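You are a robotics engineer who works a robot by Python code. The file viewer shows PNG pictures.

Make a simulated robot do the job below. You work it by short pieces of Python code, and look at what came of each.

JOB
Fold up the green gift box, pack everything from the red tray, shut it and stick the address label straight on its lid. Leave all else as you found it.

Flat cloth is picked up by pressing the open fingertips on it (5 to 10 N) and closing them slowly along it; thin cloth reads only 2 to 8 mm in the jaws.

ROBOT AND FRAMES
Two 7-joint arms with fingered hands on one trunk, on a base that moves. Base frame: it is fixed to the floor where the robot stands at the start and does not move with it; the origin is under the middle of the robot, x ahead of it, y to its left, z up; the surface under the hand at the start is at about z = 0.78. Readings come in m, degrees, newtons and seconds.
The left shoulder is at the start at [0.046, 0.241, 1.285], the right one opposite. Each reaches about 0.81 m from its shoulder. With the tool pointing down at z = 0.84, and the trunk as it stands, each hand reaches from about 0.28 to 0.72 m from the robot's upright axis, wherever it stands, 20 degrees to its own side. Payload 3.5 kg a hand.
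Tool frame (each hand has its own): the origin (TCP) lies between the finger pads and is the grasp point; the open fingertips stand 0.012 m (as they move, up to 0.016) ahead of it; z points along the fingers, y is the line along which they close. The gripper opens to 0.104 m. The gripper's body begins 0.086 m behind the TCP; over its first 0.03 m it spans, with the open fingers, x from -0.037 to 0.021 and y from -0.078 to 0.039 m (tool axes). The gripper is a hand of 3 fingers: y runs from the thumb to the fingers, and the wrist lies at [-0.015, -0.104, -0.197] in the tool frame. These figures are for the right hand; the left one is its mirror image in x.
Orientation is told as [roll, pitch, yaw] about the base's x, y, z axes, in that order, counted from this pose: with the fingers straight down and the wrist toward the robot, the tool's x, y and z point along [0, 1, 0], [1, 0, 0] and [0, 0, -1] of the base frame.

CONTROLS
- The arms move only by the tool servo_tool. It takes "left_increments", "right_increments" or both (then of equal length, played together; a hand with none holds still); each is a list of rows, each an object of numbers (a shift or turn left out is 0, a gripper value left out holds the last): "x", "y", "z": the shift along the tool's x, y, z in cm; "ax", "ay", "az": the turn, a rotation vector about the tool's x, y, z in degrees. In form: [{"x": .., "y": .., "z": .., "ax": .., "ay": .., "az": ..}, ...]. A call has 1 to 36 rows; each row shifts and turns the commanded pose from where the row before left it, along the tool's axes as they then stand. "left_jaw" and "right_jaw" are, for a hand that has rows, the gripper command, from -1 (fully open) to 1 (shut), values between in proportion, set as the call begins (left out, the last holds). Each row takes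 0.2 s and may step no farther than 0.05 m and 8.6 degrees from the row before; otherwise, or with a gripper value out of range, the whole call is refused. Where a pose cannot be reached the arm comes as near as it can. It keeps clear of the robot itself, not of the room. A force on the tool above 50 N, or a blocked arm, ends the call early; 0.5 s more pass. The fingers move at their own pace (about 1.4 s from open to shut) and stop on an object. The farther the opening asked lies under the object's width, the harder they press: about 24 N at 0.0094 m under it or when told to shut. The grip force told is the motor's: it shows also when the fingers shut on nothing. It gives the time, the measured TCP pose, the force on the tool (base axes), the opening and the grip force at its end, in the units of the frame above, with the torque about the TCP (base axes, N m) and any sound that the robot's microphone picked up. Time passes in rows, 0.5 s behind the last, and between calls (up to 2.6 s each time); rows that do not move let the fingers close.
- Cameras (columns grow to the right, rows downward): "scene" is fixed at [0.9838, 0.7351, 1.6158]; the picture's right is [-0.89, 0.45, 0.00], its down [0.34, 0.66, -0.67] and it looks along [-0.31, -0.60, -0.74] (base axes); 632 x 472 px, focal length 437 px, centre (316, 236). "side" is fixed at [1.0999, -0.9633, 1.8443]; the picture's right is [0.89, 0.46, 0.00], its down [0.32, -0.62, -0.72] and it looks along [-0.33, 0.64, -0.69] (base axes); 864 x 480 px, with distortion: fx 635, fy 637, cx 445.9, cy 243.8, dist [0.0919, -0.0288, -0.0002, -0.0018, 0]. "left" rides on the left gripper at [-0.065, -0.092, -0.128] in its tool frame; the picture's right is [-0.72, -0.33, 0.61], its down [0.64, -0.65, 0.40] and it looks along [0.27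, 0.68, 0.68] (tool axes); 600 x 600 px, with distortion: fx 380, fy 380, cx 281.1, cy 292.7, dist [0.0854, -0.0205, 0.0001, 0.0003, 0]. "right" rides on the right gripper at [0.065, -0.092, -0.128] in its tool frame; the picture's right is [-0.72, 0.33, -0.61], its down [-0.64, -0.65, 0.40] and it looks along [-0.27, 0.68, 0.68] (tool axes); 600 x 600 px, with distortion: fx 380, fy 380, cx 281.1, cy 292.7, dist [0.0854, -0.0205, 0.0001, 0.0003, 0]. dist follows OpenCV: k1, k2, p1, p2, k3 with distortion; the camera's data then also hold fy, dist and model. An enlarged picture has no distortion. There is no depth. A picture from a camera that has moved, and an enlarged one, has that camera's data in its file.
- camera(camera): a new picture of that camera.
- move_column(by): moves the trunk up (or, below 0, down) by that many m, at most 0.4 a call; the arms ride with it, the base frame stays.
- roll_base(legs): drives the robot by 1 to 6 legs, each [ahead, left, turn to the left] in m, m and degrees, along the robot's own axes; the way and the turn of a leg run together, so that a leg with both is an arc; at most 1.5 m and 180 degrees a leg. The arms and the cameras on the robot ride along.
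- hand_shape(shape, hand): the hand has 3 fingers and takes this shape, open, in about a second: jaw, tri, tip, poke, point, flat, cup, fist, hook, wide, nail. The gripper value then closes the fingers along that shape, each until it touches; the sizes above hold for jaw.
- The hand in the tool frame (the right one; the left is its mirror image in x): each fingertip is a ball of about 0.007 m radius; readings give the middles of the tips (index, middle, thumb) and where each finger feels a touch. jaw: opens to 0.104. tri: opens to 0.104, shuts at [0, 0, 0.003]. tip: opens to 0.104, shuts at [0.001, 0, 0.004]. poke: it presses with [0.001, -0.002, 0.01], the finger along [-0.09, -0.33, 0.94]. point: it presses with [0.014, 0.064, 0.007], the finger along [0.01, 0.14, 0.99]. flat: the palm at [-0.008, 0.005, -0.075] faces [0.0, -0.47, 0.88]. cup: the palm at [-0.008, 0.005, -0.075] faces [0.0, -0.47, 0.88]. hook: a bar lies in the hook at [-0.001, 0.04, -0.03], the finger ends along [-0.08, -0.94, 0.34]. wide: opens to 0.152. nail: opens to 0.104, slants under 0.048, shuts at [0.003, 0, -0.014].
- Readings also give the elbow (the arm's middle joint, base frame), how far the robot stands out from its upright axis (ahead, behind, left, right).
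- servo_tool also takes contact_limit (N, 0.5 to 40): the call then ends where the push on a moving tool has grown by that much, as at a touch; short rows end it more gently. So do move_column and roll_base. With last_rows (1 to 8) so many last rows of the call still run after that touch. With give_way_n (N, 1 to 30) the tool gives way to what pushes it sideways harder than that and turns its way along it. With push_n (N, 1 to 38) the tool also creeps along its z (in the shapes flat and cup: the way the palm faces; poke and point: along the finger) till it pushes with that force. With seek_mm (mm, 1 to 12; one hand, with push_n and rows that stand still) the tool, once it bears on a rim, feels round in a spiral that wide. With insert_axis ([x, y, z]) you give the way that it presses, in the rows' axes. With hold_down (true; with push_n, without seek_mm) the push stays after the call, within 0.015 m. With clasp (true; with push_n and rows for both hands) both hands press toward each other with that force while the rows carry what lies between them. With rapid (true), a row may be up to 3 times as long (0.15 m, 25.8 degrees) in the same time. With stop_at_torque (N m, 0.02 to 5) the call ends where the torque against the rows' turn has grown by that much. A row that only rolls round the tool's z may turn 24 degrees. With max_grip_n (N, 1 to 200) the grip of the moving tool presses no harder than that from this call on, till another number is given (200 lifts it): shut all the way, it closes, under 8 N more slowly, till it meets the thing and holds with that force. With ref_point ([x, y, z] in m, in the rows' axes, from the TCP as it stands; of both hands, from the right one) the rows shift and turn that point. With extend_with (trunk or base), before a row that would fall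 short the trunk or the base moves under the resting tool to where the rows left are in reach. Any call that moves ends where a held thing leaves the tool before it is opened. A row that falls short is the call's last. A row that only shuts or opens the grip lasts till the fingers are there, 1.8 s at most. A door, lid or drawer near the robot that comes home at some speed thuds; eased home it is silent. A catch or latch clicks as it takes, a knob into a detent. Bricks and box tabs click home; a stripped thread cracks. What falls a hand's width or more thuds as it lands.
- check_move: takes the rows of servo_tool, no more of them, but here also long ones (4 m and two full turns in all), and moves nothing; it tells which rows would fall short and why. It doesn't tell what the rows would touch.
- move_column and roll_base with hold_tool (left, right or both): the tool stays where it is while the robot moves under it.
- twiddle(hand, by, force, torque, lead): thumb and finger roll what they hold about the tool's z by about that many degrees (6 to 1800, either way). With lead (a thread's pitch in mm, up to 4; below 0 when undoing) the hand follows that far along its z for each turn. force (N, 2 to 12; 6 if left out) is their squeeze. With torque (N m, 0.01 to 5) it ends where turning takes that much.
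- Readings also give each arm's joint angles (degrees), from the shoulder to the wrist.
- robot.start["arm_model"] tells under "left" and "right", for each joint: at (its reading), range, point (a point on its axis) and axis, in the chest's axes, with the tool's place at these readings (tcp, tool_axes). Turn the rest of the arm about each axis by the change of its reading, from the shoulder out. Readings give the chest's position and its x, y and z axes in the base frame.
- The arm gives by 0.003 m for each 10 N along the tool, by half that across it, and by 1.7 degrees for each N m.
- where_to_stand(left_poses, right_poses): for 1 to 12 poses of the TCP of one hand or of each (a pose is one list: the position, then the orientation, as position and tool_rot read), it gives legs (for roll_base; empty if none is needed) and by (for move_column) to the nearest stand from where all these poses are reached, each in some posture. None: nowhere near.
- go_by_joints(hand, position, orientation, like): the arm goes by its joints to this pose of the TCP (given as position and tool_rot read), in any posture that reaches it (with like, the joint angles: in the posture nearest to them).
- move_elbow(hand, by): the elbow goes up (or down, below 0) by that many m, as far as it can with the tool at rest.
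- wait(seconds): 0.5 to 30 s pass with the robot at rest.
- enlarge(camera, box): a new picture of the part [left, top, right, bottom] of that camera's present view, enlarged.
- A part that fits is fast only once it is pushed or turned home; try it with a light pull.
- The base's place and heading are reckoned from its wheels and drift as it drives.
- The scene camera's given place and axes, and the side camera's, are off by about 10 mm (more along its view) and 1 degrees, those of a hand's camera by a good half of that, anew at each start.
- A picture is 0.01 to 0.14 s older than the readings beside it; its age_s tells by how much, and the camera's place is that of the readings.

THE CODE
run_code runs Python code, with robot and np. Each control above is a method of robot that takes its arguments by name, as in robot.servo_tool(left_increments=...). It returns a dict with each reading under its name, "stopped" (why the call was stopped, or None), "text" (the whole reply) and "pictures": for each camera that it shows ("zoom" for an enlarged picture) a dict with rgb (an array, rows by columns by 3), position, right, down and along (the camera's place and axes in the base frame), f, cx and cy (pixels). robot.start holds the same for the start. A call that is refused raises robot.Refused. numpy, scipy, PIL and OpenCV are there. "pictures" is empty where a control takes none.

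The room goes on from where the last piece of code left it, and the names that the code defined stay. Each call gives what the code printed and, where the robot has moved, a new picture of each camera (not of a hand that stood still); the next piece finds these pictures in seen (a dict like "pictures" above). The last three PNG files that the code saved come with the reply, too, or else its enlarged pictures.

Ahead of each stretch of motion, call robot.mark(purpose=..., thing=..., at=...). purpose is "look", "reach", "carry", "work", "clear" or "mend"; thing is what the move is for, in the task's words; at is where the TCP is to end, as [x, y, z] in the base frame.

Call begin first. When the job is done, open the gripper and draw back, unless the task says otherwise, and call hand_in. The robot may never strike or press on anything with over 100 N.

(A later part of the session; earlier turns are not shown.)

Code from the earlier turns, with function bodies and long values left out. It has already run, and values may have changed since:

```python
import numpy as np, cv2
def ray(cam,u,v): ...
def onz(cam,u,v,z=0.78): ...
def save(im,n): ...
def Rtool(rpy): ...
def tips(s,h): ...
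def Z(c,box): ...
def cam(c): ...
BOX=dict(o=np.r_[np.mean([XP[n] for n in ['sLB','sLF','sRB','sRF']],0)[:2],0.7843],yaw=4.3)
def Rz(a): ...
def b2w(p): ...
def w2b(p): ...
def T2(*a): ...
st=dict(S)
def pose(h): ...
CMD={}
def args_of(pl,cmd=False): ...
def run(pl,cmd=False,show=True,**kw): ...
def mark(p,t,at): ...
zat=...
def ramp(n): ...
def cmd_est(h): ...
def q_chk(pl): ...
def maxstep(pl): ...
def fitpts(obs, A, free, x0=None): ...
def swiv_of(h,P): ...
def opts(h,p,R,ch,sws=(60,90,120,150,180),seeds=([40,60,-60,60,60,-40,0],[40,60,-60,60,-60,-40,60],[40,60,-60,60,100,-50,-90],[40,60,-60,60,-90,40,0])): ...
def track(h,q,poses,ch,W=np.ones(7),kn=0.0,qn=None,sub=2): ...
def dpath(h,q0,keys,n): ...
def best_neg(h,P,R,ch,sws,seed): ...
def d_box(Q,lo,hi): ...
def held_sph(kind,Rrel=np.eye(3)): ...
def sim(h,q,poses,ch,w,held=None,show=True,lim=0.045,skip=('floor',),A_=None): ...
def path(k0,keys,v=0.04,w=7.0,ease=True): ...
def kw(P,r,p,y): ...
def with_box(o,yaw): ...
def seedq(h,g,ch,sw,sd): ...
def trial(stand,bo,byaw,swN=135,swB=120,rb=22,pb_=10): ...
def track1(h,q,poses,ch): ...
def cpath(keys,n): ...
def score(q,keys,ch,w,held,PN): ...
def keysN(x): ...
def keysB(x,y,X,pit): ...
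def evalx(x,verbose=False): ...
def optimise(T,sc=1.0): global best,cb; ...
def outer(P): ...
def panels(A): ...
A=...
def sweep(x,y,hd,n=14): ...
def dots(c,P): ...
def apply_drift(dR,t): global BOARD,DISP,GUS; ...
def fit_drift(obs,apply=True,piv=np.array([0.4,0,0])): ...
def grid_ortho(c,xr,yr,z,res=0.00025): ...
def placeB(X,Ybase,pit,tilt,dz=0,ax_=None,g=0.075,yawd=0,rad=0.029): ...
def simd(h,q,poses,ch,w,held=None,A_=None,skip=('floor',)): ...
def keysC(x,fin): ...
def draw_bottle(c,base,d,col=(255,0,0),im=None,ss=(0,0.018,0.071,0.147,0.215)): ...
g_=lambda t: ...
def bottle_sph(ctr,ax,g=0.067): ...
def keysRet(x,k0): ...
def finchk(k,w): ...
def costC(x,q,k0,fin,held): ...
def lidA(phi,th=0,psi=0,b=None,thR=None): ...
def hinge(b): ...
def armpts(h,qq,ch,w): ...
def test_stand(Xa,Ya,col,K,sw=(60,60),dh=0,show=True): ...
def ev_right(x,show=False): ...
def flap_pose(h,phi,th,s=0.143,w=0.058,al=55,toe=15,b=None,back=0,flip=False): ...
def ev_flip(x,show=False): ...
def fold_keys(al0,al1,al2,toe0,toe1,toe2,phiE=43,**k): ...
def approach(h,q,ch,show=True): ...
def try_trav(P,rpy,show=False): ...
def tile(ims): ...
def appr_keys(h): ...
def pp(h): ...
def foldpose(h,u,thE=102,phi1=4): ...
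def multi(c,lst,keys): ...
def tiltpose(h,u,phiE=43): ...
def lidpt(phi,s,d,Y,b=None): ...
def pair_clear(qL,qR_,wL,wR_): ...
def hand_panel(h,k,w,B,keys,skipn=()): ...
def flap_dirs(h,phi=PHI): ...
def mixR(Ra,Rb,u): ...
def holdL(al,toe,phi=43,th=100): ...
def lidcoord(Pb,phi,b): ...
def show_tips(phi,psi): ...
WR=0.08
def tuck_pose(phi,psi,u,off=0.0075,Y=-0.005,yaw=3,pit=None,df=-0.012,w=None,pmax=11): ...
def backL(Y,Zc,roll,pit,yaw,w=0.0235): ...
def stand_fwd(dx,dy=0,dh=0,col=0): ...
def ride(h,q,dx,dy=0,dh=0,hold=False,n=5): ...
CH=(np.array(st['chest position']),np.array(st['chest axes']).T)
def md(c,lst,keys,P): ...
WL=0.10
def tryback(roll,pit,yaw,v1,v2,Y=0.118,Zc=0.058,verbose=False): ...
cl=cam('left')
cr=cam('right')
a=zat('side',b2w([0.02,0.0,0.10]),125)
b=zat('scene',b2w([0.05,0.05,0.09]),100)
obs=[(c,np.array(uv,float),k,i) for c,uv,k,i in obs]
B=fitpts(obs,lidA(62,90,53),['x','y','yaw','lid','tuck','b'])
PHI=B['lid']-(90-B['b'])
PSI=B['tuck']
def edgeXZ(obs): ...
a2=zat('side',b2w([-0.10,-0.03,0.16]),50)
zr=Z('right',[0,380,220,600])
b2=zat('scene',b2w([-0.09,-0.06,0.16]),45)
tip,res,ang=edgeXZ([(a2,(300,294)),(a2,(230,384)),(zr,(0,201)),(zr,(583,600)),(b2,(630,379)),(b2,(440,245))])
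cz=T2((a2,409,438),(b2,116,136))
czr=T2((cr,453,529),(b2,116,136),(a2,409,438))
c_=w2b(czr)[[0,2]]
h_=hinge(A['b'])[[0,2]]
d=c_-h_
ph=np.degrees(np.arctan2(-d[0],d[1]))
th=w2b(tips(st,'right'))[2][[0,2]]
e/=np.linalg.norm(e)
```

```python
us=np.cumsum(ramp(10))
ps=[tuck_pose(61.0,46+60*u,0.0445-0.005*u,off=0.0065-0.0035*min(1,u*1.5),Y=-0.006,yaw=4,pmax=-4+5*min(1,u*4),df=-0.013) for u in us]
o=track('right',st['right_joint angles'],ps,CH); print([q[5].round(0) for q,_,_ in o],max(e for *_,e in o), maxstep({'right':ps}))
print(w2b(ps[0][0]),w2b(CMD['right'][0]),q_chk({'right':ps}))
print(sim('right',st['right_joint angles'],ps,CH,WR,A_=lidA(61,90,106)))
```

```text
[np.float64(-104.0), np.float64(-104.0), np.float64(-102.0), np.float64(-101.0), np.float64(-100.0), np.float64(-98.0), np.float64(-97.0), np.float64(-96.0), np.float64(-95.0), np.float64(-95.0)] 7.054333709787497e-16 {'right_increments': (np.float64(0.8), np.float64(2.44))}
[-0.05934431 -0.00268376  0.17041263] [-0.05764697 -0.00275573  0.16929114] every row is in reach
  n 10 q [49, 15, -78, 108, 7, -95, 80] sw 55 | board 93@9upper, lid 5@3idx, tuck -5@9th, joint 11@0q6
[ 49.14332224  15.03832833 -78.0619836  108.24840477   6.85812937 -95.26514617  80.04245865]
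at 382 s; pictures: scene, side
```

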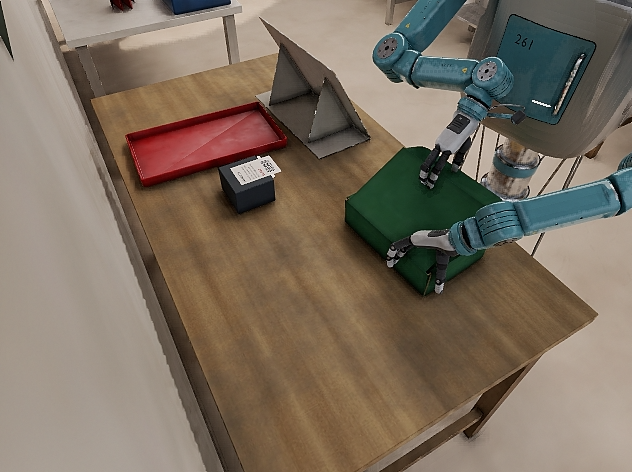

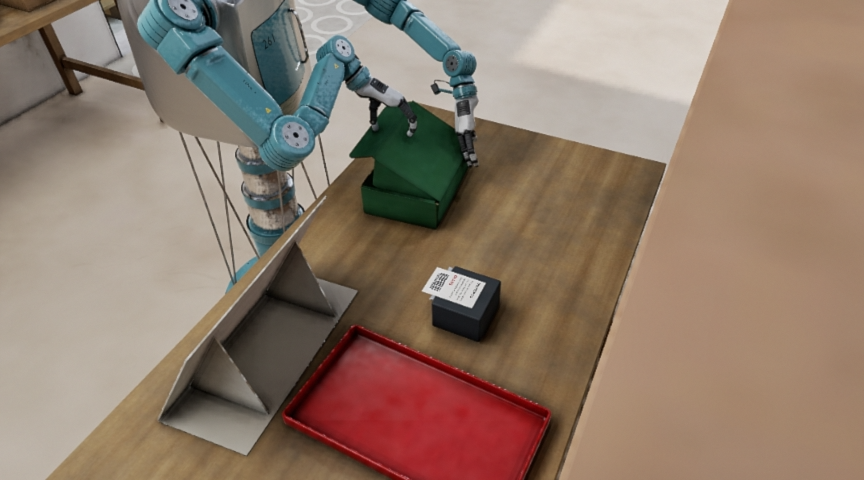

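```python
mark('work','tuck flap of the lid',ps[-1][0])
r=run({'right':ps},cmd=True)
def Fb(h): return (Rz(-BOX['yaw'])@np.array(st[h+'_contact_force'])).round(1)
for h in('left','right'): print(h,st.get(h+'_touch'),Fb(h))
B=lidA(61,90,104); show_tips(61,104)
cl=cam('left'); cr=cam('right'); a=zat('side',b2w([0.0,-0.02,0.09]),110); b=zat('scene',b2w([0.02,0.02,0.09]),100)
save(multi(a,[(B,(255,255,0))],['lid','tuck','f','oR']),'a.png'); save(multi(b,[(B,(255,255,0))],['lid','tuck','o']),'b.png'); save(tile([multi(c,[(B,(255,255,0))],['lid','tuck','f']) for c in(cl,cr)]),'c.png')
```

```text
t 384.2 stopped: None
  left [0.5288, 0.3089, 0.8445] box [0.1141 0.1145 0.0602] [18.0, -0.6, -68.2] F [3.4, -0.8, 4.0] w 0.0959 g 0.1 q [57.0, 21.8, -70.6, 58.2, 84.1, -40.1, -67.3]
  right [0.4031, 0.1721, 0.9249] box [-0.029  -0.004   0.1406] [0.6, -3.5, 12.0] F [0.7, 0.2, 0.9] w 0.0791 g 0.0 q [48.1, 15.6, -77.2, 109.4, 6.7, -95.3, 79.6]
   left_touch [[-0.0146, 0.0434, -0.0235], None, None]
   right_touch [None, None, [0.0044, -0.0496, 0.0123]]
   right joints allow a turn about the tool's z of [30.0, -240.0]
left [[-0.0146, 0.0434, -0.0235], None, None] [ 3.3 -1.3  4. ]
right [None, None, [0.0044, -0.0496, 0.0123]] [0.7 0.1 0.9]
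s 0.1021 d -0.0100 Y 0.0049 | u 0.0112 off -0.0862
s 0.1011 d -0.0098 Y -0.0110 | u 0.0116 off -0.0872
s 0.1772 d 0.0384 Y -0.0069 | u 0.0400 off -0.0017
at 384 s; pictures: scene, right, side, a.png, b.png, c.png
```

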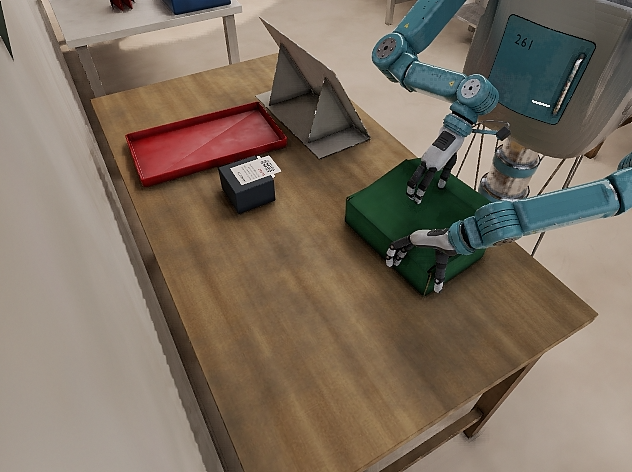

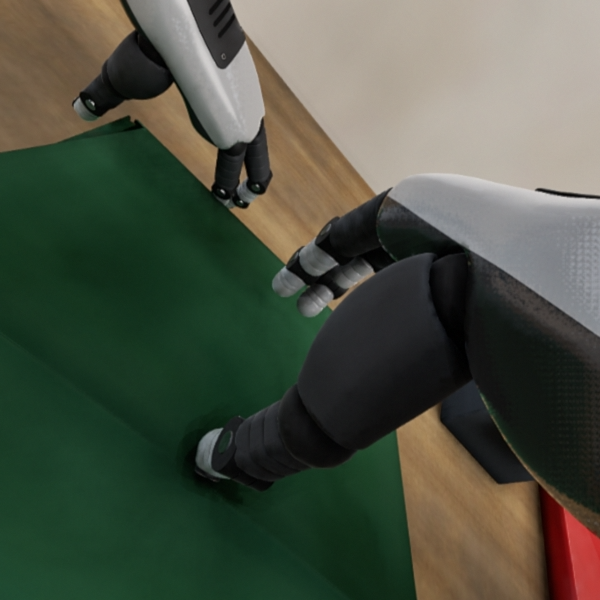

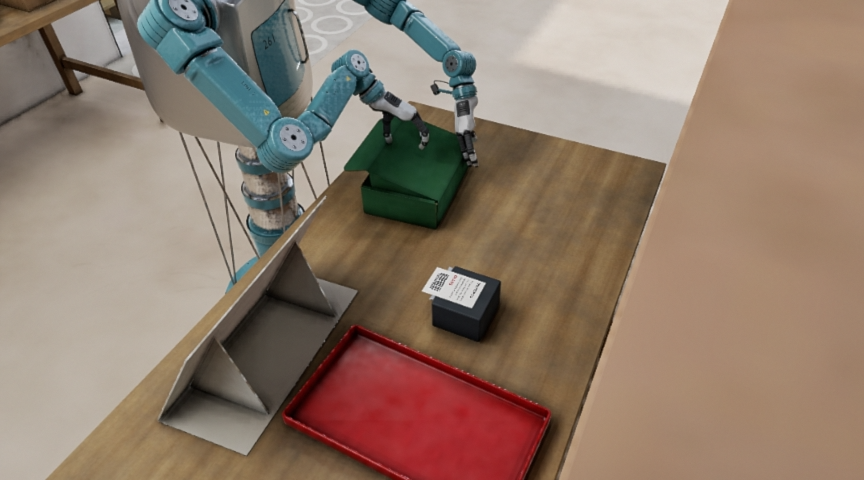

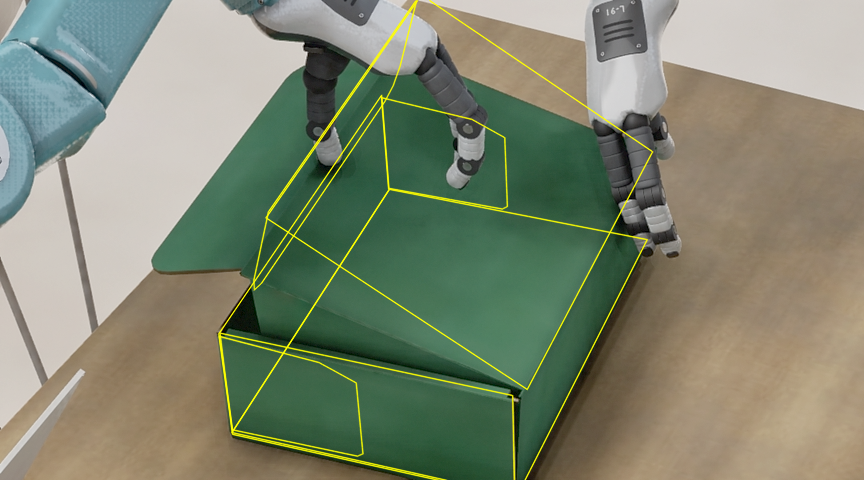

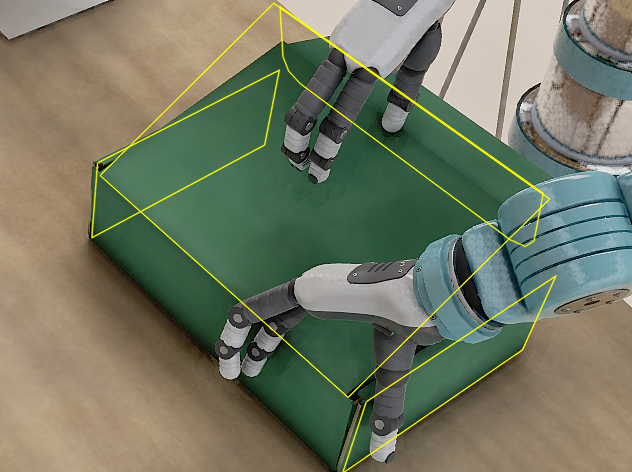

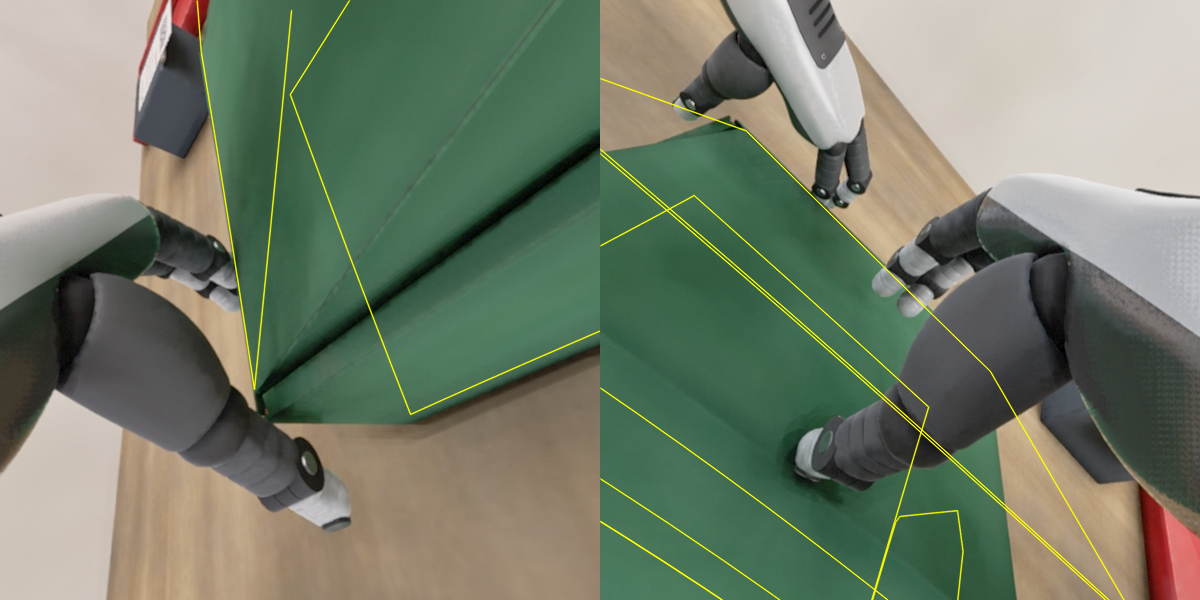

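```python
a2=zat('side',b2w([-0.11,-0.05,0.11]),55); b2=zat('scene',b2w([-0.10,-0.06,0.11]),45)
save(multi(a2,[],[]),'a.png'); save(multi(b2,[],[]),'b.png')
print(st['stands out'],st['chest position'])
```

```text
[0.608, 0.24, 0.401, 0.352] [0.0137, 0.0875, 1.289]
at 384 s; pictures: a.png, b.png
```

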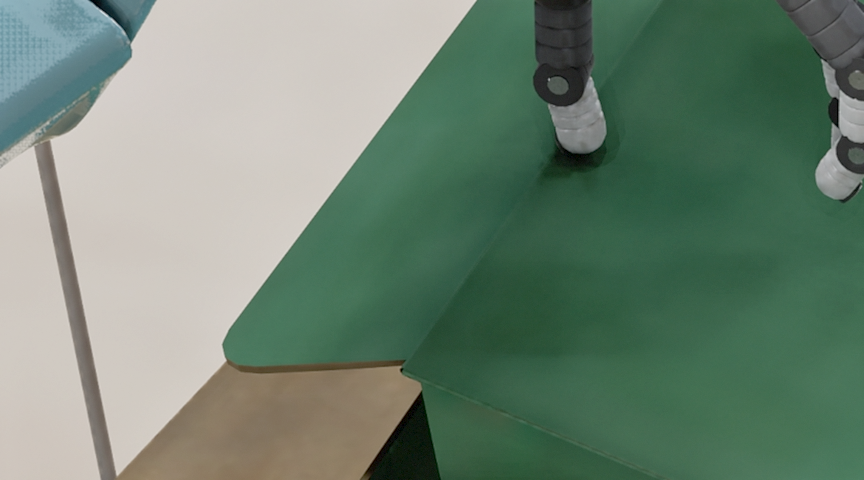

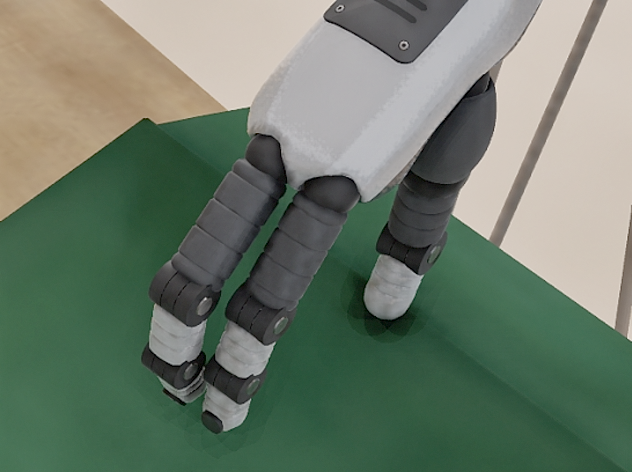

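```python
tip,res,ang=edgeXZ([(a2,(476,2)),(a2,(235,322)),(b2,(630,340)),(b2,(460,221))]); print(tip,res)
c_=w2b(T2((a2,402,370),(b2,146,120))); print(c_)
c_=c_[[0,2]]; h_=hinge(A['b'])[[0,2]]; d=c_-h_; ph=np.degrees(np.arctan2(-d[0],d[1])); e=tip-c_; print('L',np.linalg.norm(d),'phi',ph,'tuck len',np.linalg.norm(e),'psi',np.degrees(np.arctan2(-e[0],e[1]))-ph)
LL=0.1875; WE=0.104
def edgept(phi,psi,Y=0): t=np.radians(psi); return lidpt(phi,LL+0.075*np.cos(t)+0.0015*np.sin(t),0.075*np.sin(t)-0.0015*np.cos(t),Y)
def edge_pose(phi,psi,dep=0.008,gap=0.0055,Y=0.0,yaw=4,df=-0.013,pmax=0,pit=None):
    E=edgept(phi,psi,Y); C=np.array([0,-0.060+gap,0.002-dep])
    for p_ in (np.arange(pmax,-50,-0.25) if pit is None else [pit]):
        R=Rtool([0,p_,yaw]); P=E-R@C
        if lidcoord(P+R@np.array([-0.002,0.059,0.0035]),phi,A['b'])[1]<=df: break
    return (b2w(P),Rz(BOX['yaw'])@R),p_
qq=np.array(st['right_joint angles'])
for phi,psi in((75,35),(65,38),(54,42),(54,55),(54,65),(54,80),(54,95),(54,105),(50,105)):
    k,p_=edge_pose(phi,psi); qq,P,e=track('right',qq,[k],CH,sub=4)[-1]
    print(phi,psi,'pitch',p_,hand_panel('right',k,WE,lidA(phi,90,psi),['lid','tuck','f'],skipn=('th','idx','mid')),hand_panel('right',k,WE,lidA(phi,90,psi),['f']),'wrist',w2b(P[5]).round(3),qq.round(0).astype(int).tolist(),'%.4f'%e,pair_clear(st['left_joint angles'],qq,WL,WE))
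ks_=[edge_pose(75,35,dep=-0.02,gap=0.012,pit=-15)[0],edge_pose(75,35,gap=0.012)[0],edge_pose(54,42)[0],edge_pose(54,75)[0],edge_pose(54,105)[0]]
print(robot.check_move(**args_of({'right':ks_}))['text'][:700])
```

```text
[-0.15551837  0.10381916] [-0.6  0.6 -0.1  0.1]
[-0.08249361 -0.13209166  0.12550285]
L 0.1898919647857499 phi 76.5592811780455 tuck len 0.07617609463234457 psi 29.978777459200458
75 35 pitch -18.75 lid 47 idxP, tuck 15 thP, f 67 thP f 46 th wrist [-0.257 -0.023  0.271] [41, 13, -94, 114, -20, -102, 91] 0.0000 126 palm/idx
65 38 pitch -10.5 lid 46 idxP, tuck 15 thP, f 91 thP f 63 th wrist [-0.224 -0.021  0.324] [44, 13, -85, 118, -7, -105, 84] 0.0000 114 palm/idx
54 42 pitch -2.0 lid 45 idxP, tuck 15 thP, f 122 thP f 92 th wrist [-0.18  -0.019  0.375] [47, 12, -75, 117, 7, -108, 78] 0.0000 102 palm/idx
54 55 pitch -9.25 lid 42 idxP, tuck 15 thP, f 105 thP f 74 th wrist [-0.2   -0.021  0.349] [47, 13, -80, 118, -2, -105, 81] 0.0000 100 palm/idx
54 65 pitch -13.75 lid 39 idxP, tuck 14 thP, f 91 thP f 61 th wrist [-0.209 -0.022  0.33 ] [46, 14, -84, 117, -7, -103, 83] 0.0000 96 palm/idx
54 80 pitch -18.5 lid 34 palm, tuck 13 thP, f 73 thP f 42 th wrist [-0.211 -0.023  0.306] [46, 14, -87, 114, -13, -100, 86] 0.0000 89 palm/idx
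54 95 pitch -19.5 lid 18 palm, tuck 11 thP, f 58 thP f 30 th wrist [-0.199 -0.023  0.292] [46, 15, -87, 111, -14, -96, 87] 0.0000 79 idxP/idx
54 105 pitch -17.75 lid 9 palm, tuck 7 thP, f 53 thP f 28 th wrist [-0.182 -0.022  0.289] [46, 15, -86, 108, -11, -94, 86] 0.0000 68 idxP/idx
50 105 pitch -14.0 lid 9 palm, tuck 7 thP, f 67 thP f 40 th wrist [-0.168 -0.022  0.308] [48, 15, -83, 108, -6, -94, 84] 0.0000 65 idxP/idx
right hand would fall short: row 1, 2 (row 1: the arm would meet the robot's body; short by 0.014 m and 2.0 degrees; another posture of the arm reaches the last pose; with extend_with the robot looks for a place from which the rows are in reach)
right fingertips at the last pose, as now bent (base frame): [[0.451, 0.197, 0.928], [0.455, 0.18, 0.928], [0.369, 0.173, 0.9]]
at 384 s; pictures: scene, side
```

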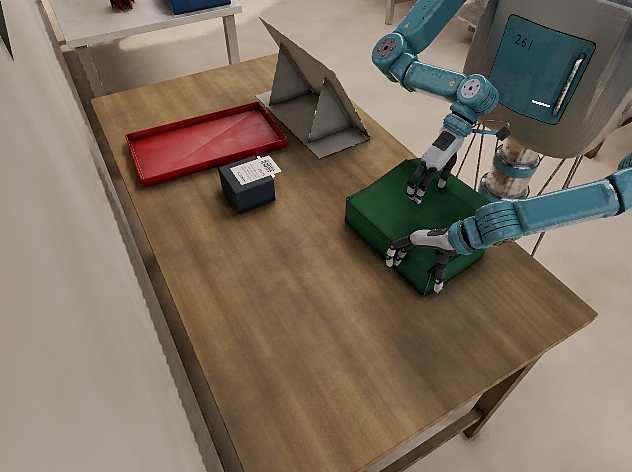

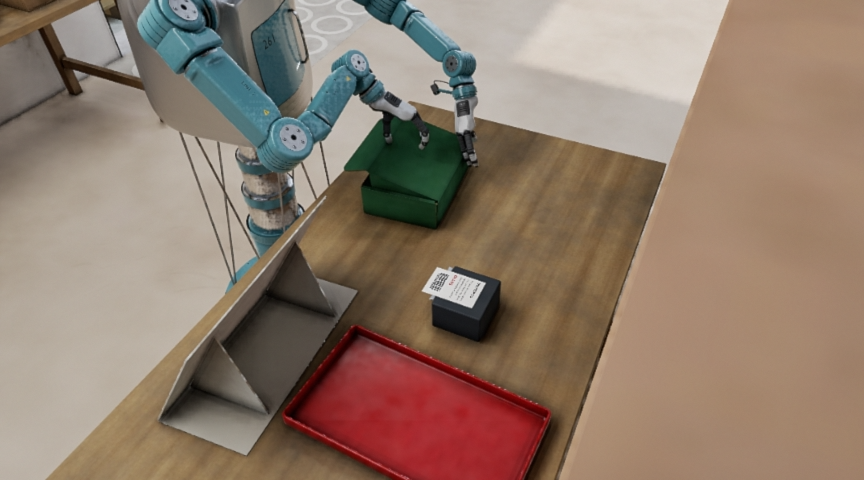

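```python
k0=CMD['right']
g,p_=edge_pose(59,31,dep=-0.024,gap=0.013,pit=-3)
via=(k0[0]+Rz(BOX['yaw'])@np.array([-0.005,0,0.045]),k0[1])
ps=path(k0,[via,g],v=0.014,w=5)
o=track('right',st['right_joint angles'],ps,CH); print(len(ps),o[-1][0].round(0),w2b(o[-1][1][5]).round(3),w2b(g[0]))
ck=robot.check_move(**args_of({'right':ps},True))['text'][:200]; print(ck)
if ck.startswith('every'):
    mark('mend','tuck flap of the lid',g[0])
    r=run({'right':ps},cmd=True,right_jaw=-1)
    for h in('left','right'): print(h,st.get(h+'_touch'),Fb(h))
    print(st['right_fingertips'])
    a2=zat('side',b2w([-0.09,-0.05,0.16]),70); b2=zat('scene',b2w([-0.08,-0.06,0.16]),55); cr=cam('right')
    save(multi(a2,[],[]),'a.png'); save(multi(b2,[],[]),'b.png'); save(multi(cr,[(lidA(59,90,30),(255,255,0))],['lid','tuck']),'c.png')
```

```text
8 [  50.   10.  -76.  122.    9. -114.   81.] [-0.201 -0.02   0.399] [-0.08805764  0.00317914  0.20785831]
every row is in reach
right fingertips at the last pose, as now bent (base frame): [[0.388, 0.186, 0.99], [0.391, 0.169, 0.99], [0.301, 0.161, 0.986]]
t 386.4 stopped: None
  left [0.5279, 0.3109, 0.8456] box [0.1135 0.1166 0.0613] [17.9, -0.6, -68.1] F [3.9, -1.4, 2.9] w 0.096 g 0.0 q [57.0, 21.8, -70.6, 58.1, 84.1, -40.1, -67.4]
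  right [0.3433, 0.169, 0.9923] box [-0.0887  0.0011  0.208 ] [0.6, -2.4, 12.0] F [0.3, -0.3, -0.5] w 0.1024 g 0.0 q [50.8, 11.1, -75.9, 123.4, 10.7, -114.4, 81.8]
   left_touch [[-0.0132, 0.0442, -0.0248], None, None]
   right joints allow a turn about the tool's z of [0.0, -260.0]
left [[-0.0132, 0.0442, -0.0248], None, None] [ 3.7 -1.9  2.9]
right None [ 0.3 -0.3 -0.5]
[[0.0058, 0.0541, 0.0041], [-0.0109, 0.0589, 0.0039], [0.0, -0.0591, 0.0018]]
at 386 s; pictures: scene, right, side, a.png, b.png, c.png
```

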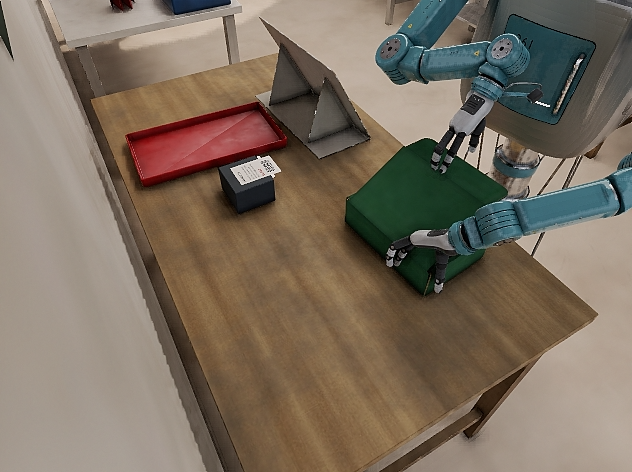

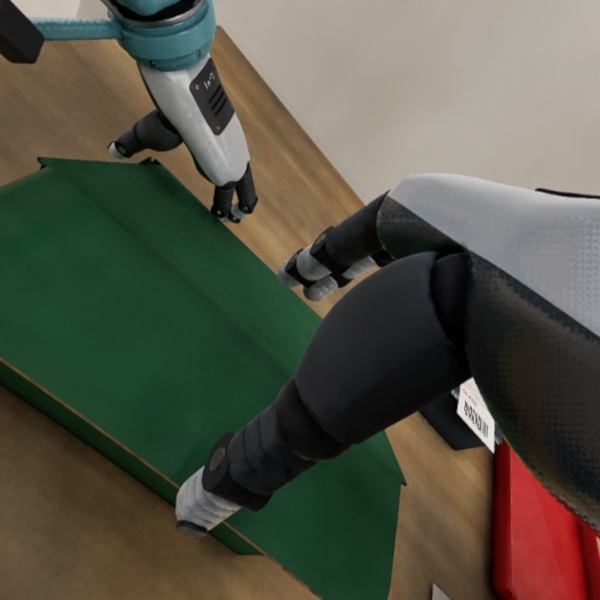

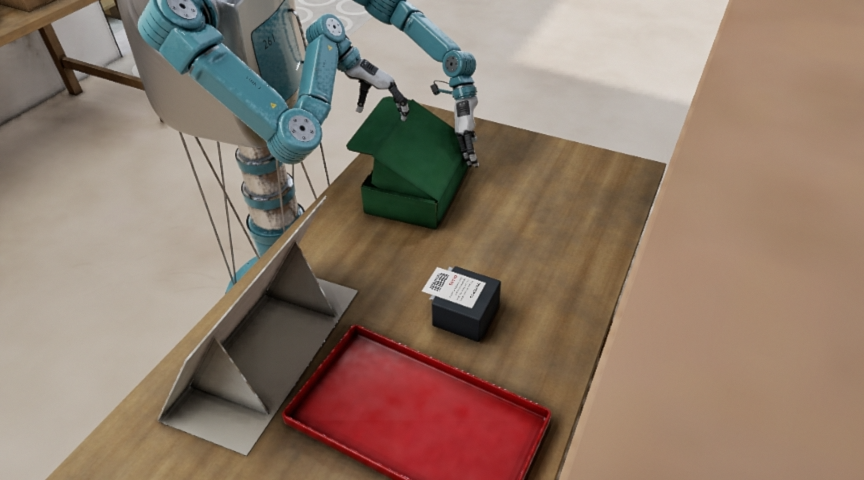

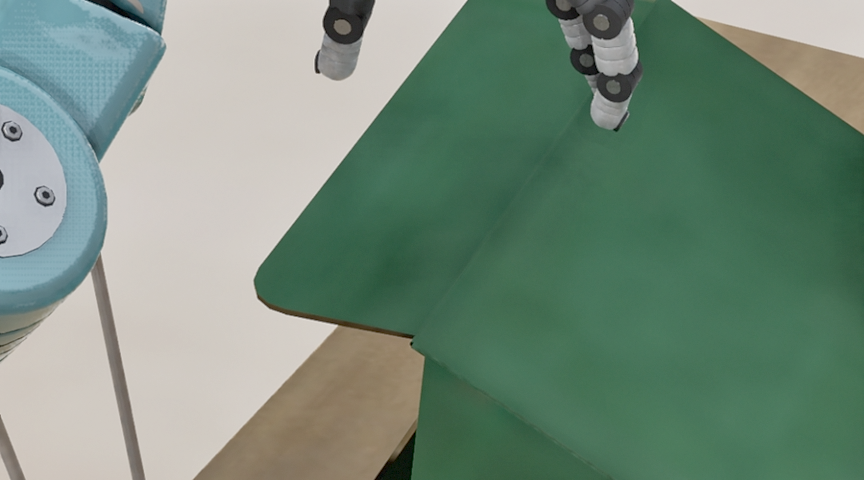

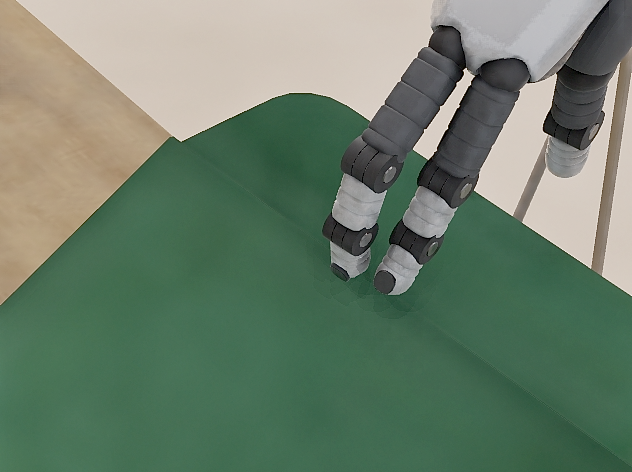

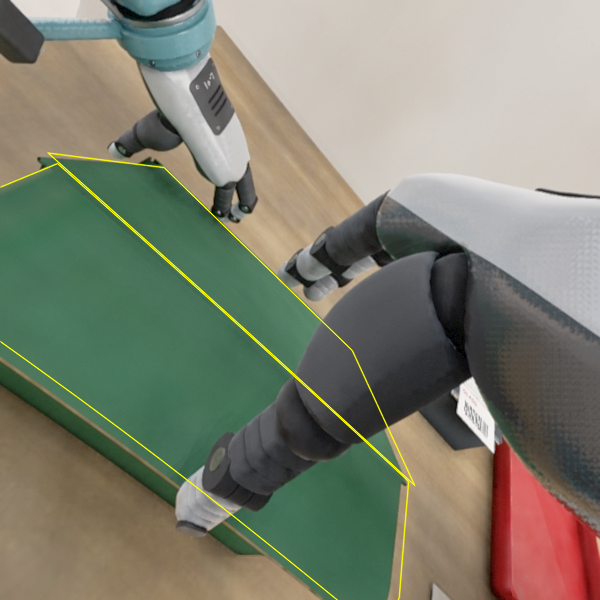

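```python
tip,res,ang=edgeXZ([(a2,(468,1)),(a2,(265,262)),(b2,(630,295)),(b2,(480,194)),(cr,(2,358)),(cr,(170,482))]); print(tip,res)
c_=w2b(T2((a2,412,345),(b2,173,139))); print(c_, w2b(T2((a2,412,345),(b2,173,139),(cr,405,484))))
c_=c_[[0,2]]; d=c_-h_; ph=np.degrees(np.arctan2(-d[0],d[1])); e=tip-c_; print('L',np.linalg.norm(d),'phi',ph,'tuck len',np.linalg.norm(e),'psi',np.degrees(np.arctan2(-e[0],e[1]))-ph)
PH0=ph; PS0=np.degrees(np.arctan2(-e[0],e[1]))-ph
print('model edge',edgept(PH0,PS0),'thumb',w2b(tips(st,'right'))[2])
```

```text
[-0.13753435  0.17569569] [-0.5  0.6 -0.3  0.2 -0.2  0.1]
[-0.06370801 -0.13188934  0.1736842 ] [-0.0619116  -0.13040106  0.17422321]
L 0.18986186078573672 phi 60.90582177220833 tuck len 0.07385373282379083 psi 27.533469072738583
model edge [-0.13657549  0.          0.17607791] thumb [-0.14747793 -0.0031959   0.20372683]
at 386 s; pictures: none, as the robot has not moved
```

```python
k0=CMD['right']
pre=[edge_pose(60.9,27.5,dep=-0.010,gap=0.0105,pit=-3.5)[0],edge_pose(60.9,27.5,dep=0.002,gap=0.0095,pit=-4.5)[0],edge_pose(60.9,27.5,dep=0.006,gap=0.005,pit=-5)[0]]
us=np.cumsum(ramp(9)); fold=[]
for u in us:
    k,p_=edge_pose(60.9-2.9*min(1,u*2),27.5+38*u,dep=0.007,gap=0.004,pmax=-5,df=-0.015); fold.append(k)
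ps=pre+fold
print(p_,maxstep({'right':ps})); ck=robot.check_move(**args_of({'right':ps},True))['text'][:220]; print(ck)
if ck.startswith('every'):
    mark('work','tuck flap of the lid',ps[-1][0])
    r=run({'right':ps},cmd=True,contact_limit=14)
    for h in('left','right'): print(h,st.get(h+'_touch'),Fb(h))
    B=lidA(58,90,65.5)
    a=zat('side',b2w([-0.04,-0.02,0.12]),90); cr=cam('right')
    save(multi(a,[(B,(255,255,0))],['lid','tuck']),'a.png'); save(multi(cr,[(B,(255,255,0))],['lid','tuck']),'c.png')
```

```text
-18.25 {'right_increments': (np.float64(1.7), np.float64(3.5))}
every row is in reach
right fingertips at the last pose, as now bent (base frame): [[0.415, 0.191, 0.95], [0.423, 0.175, 0.951], [0.31, 0.163, 0.917]]
t 390.1 stopped: None
  left [0.5277, 0.3109, 0.8456] box [0.1133 0.1166 0.0613] [17.9, -0.4, -68.1] F [4.1, -1.1, 3.2] w 0.0961 g 0.1 q [56.9, 21.7, -70.7, 57.9, 84.1, -40.0, -67.5]
  right [0.3635, 0.1736, 0.938] box [-0.068   0.0029  0.1537] [0.4, -17.3, 12.0] F [-5.3, -2.6, 1.9] w 0.0974 g 0.0 q [47.3, 14.1, -90.3, 117.0, -11.4, -103.4, 88.7]
   left_touch [[-0.0133, 0.043, -0.0243], None, None]
   right_touch [None, None, [0.0003, -0.0523, -0.0001]]
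   right joints allow a turn about the tool's z of [40.0, -110.0]
left [[-0.0133, 0.043, -0.0243], None, None] [ 3.9 -1.6  3.2]
right [None, None, [0.0003, -0.0523, -0.0001]] [-5.6 -1.9  1.9]
at 390 s; pictures: scene, right, side, a.png, c.png
```

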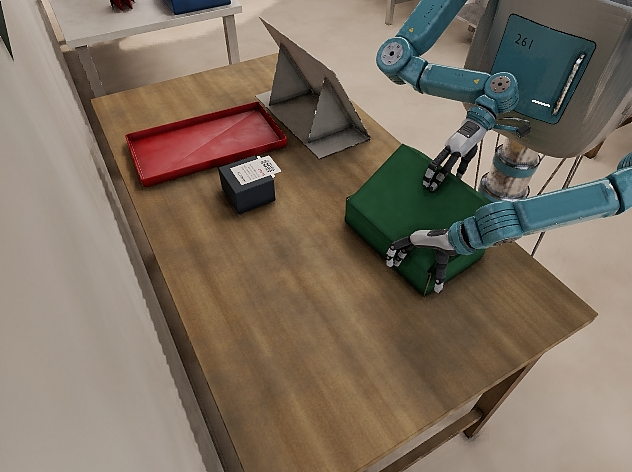

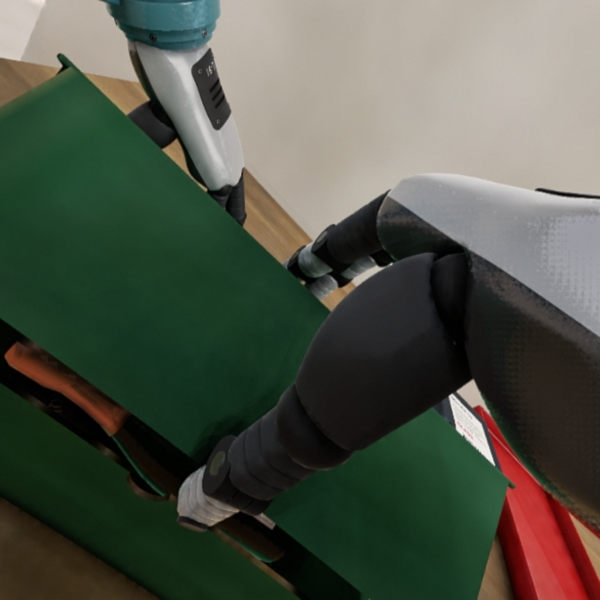

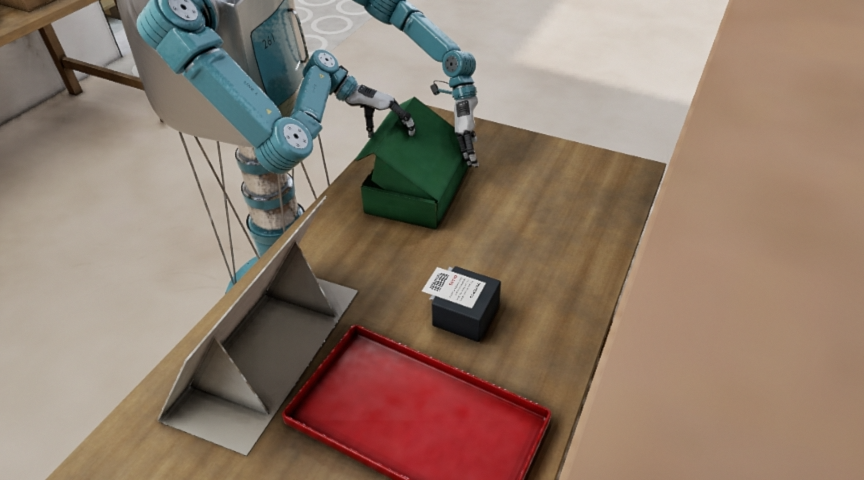

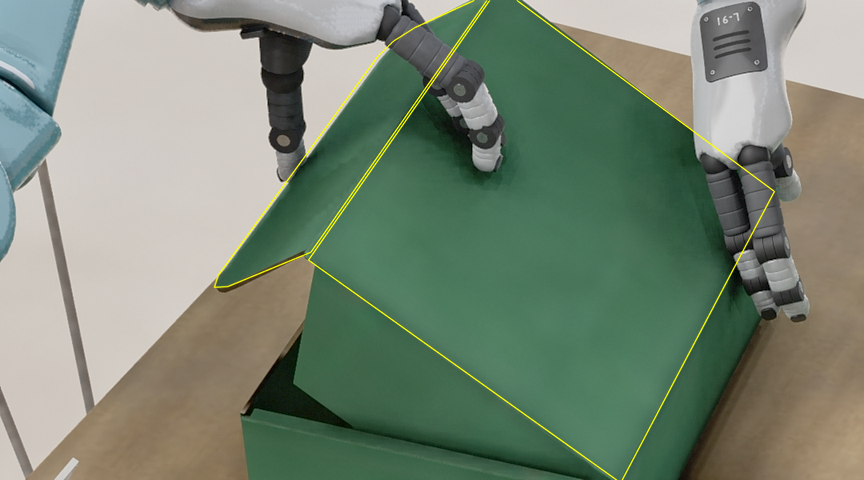

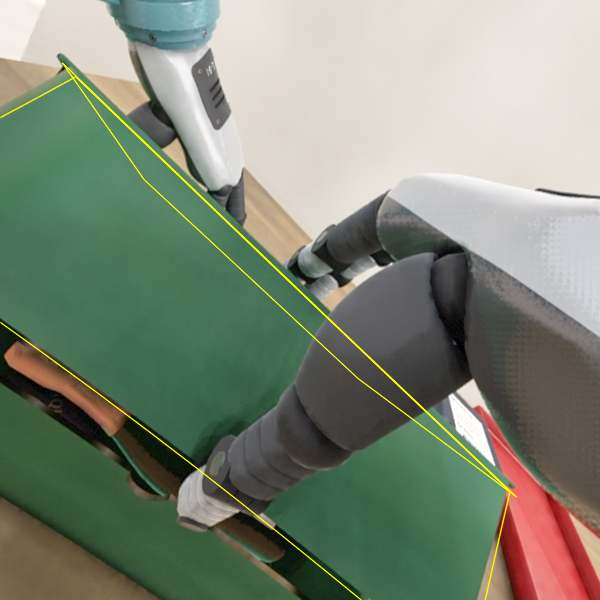

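```python
print('ROSAT cork',w2b(onz(cr,18,357,z=0.7843+0.033)),'foil',w2b(onz(cr,118,422,z=0.7843+0.033)))
us=np.cumsum(ramp(7)); ps=[]
for u in us:
    k,p_=edge_pose(58-1.0*u,65.5+39*u,dep=0.007,gap=0.004,pmax=-5,df=-0.015); ps.append(k); print(p_,end=' ')
print(hand_panel('right',ps[-1],WE,lidA(57,90,104),['lid','tuck'],skipn=('th','idx','mid')),hand_panel('right',ps[-1],WE,lidA(57,90,104),['f']))
mark('work','tuck flap of the lid',ps[-1][0])
r=run({'right':ps},cmd=True)
for h in('left','right'): print(h,st.get(h+'_touch'),Fb(h))
B=lidA(57,90,103)
a=zat('side',b2w([-0.04,-0.02,0.11]),90); cr=cam('right')
save(multi(a,[(B,(255,255,0))],['lid','tuck']),'a.png'); save(multi(cr,[(B,(255,255,0))],['lid','tuck','f']),'c.png')
```

```text
ROSAT cork [-0.0538239   0.08800044  0.033     ] foil [-0.05036649  0.02343124  0.033     ]
-18.75 -20.25 -22.25 -23.0 -22.5 -21.5 -21.25 lid 11 palm, tuck 7 thP f 21 th
t 392.0 stopped: None
  left [0.5277, 0.3114, 0.8453] box [0.1134 0.1171 0.061 ] [17.9, -0.4, -68.1] F [3.9, -1.0, 3.4] w 0.0959 g 0.0 q [56.8, 21.6, -70.6, 57.7, 84.2, -40.0, -67.7]
  right [0.4011, 0.1797, 0.9123] box [-0.0299  0.0038  0.128 ] [0.2, -20.7, 12.1] F [-2.5, -2.3, 0.3] w 0.0949 g 0.0 q [48.3, 15.0, -91.8, 108.1, -14.0, -94.3, 91.7]
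   left_touch [[-0.0134, 0.0445, -0.0238], None, None]
   right_touch [None, None, [-0.0003, -0.0506, -0.0008]]
   right joints allow a turn about the tool's z of [50.0, -110.0]
left [[-0.0134, 0.0445, -0.0238], None, None] [ 3.7 -1.5  3.4]
right [None, None, [-0.0003, -0.0506, -0.0008]] [-2.8 -1.9  0.3]
at 392 s; pictures: scene, right, side, a.png, c.png
```

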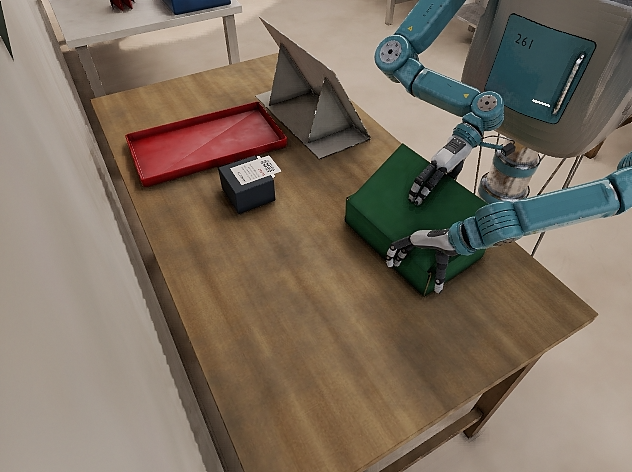

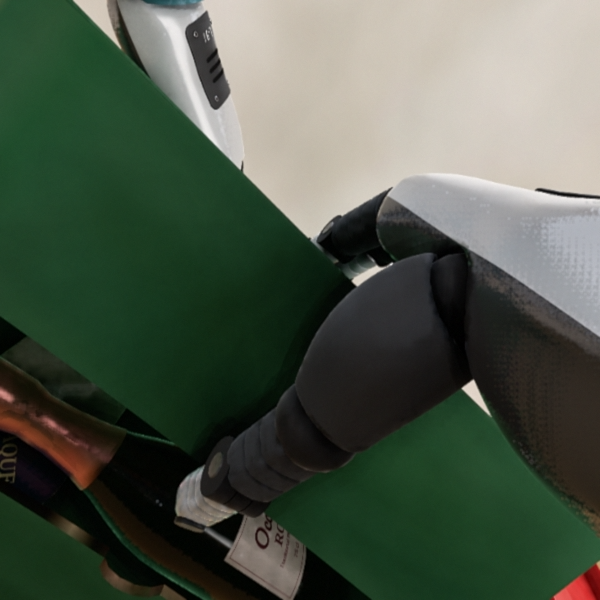

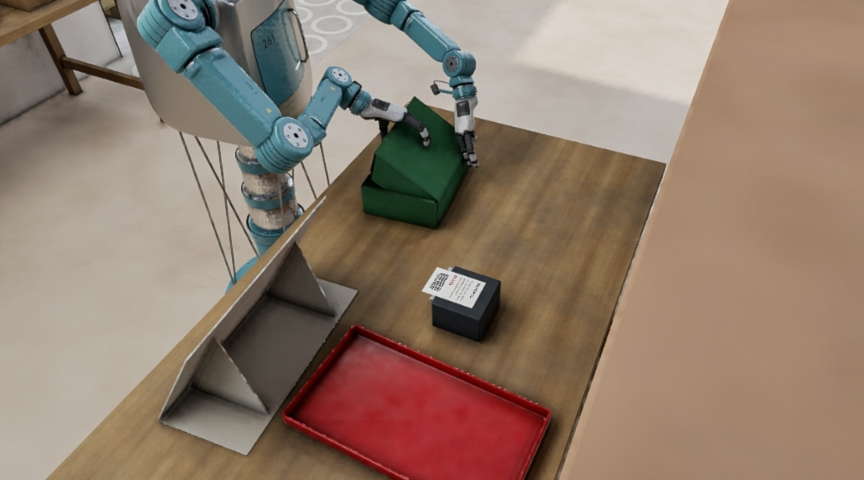

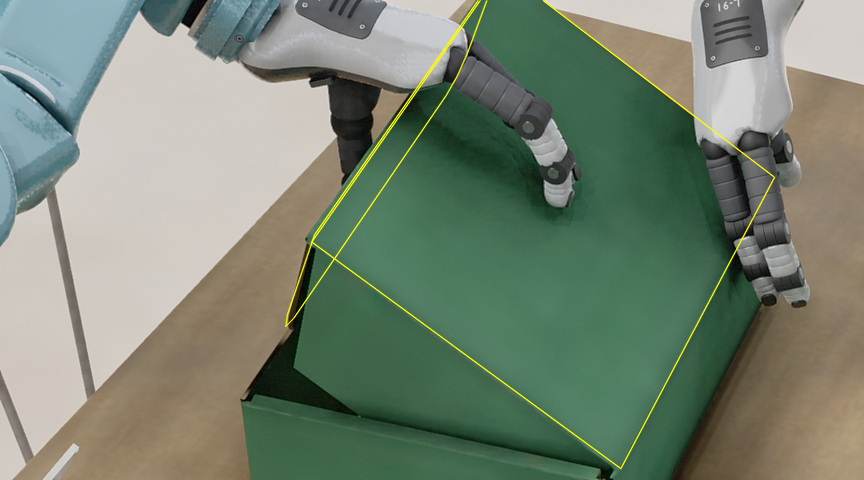

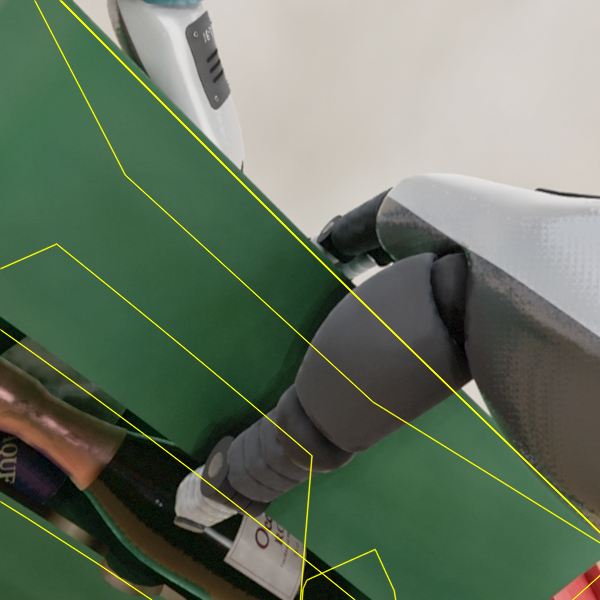

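```python
print(st['right_fingertips']); show_tips(57,104)
WR=0.099
def tp(phi,psi,u,df=-0.0075,off=0.0055): return tuck_pose(phi,psi,u,off=off,Y=0.0,yaw=4,df=df,pmax=5)
sched=[(57.3,102,0.073,-0.010),(58,100,0.068,-0.008),(59,98,0.061,-0.007),(60,98,0.055,-0.007),(62,100,0.051,-0.007),(64.5,102,0.050,-0.007),(67,102.5,0.050,-0.007),(69.5,101.5,0.050,-0.007),(71.3,100,0.050,-0.007),(72,99.5,0.050,-0.007)]
ps=[tp(*s_) for s_ in sched]
for s_,k in zip(sched,ps): print(s_[:3],w2b(k[0]).round(4),'pitch %.1f'%np.degrees(np.arcsin(-k[1][2,1])),'edge',edgept(*s_[:2]).round(3),hand_panel('right',k,WR,lidA(s_[0],90,s_[1]),['f']))
print(w2b(CMD['right'][0]),maxstep({'right':ps}),robot.check_move(**args_of({'right':ps},True))['text'][:40])
```

```text
[[0.0062, 0.0572, 0.0029], [-0.0109, 0.0589, 0.0039], [-0.0006, -0.0586, 0.0024]]
s 0.1006 d -0.0112 Y 0.0141 | u 0.0102 off -0.0871
s 0.0976 d -0.0126 Y -0.0028 | u 0.0095 off -0.0903
s 0.1688 d 0.0814 Y -0.0008 | u 0.0835 off 0.0016
(57.3, 102, 0.073) [-0.0317  0.0038  0.1327] pitch -13.8 edge [-0.083  0.     0.113] f 29 th
(58, 100, 0.068) [-0.0316  0.0039  0.1323] pitch -9.9 edge [-0.086  0.     0.112] f 32 th
(59, 98, 0.061) [-0.0308  0.004   0.1325] pitch -5.8 edge [-0.089  0.     0.109] f 36 th
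(60, 98, 0.055) [-0.029   0.004   0.1321] pitch -3.2 edge [-0.09   0.     0.106] f 39 th
(62, 100, 0.051) [-0.0274  0.004   0.1282] pitch -2.8 edge [-0.088  0.     0.099] f 36 th
(64.5, 102, 0.05) [-0.0273  0.004   0.1221] pitch -4.6 edge [-0.086  0.     0.09 ] f 29 th
(67, 102.5, 0.05) [-0.0285  0.0039  0.1163] pitch -7.1 edge [-0.086  0.     0.081] f 21 th
(69.5, 101.5, 0.05) [-0.0308  0.0039  0.1109] pitch -9.6 edge [-0.087  0.     0.073] f 13 th
(71.3, 100, 0.05) [-0.0329  0.0039  0.107 ] pitch -11.5 edge [-0.088  0.     0.068] f 7 th
(72, 99.5, 0.05) [-0.0337  0.0039  0.1055] pitch -12.2 edge [-0.089  0.     0.065] f 5 th
[-0.0264006   0.00376717  0.12847251] {'right_increments': (np.float64(0.6), np.float64(6.99))} every row is in reach
right fingertips a
at 394 s; pictures: scene, right, side
```

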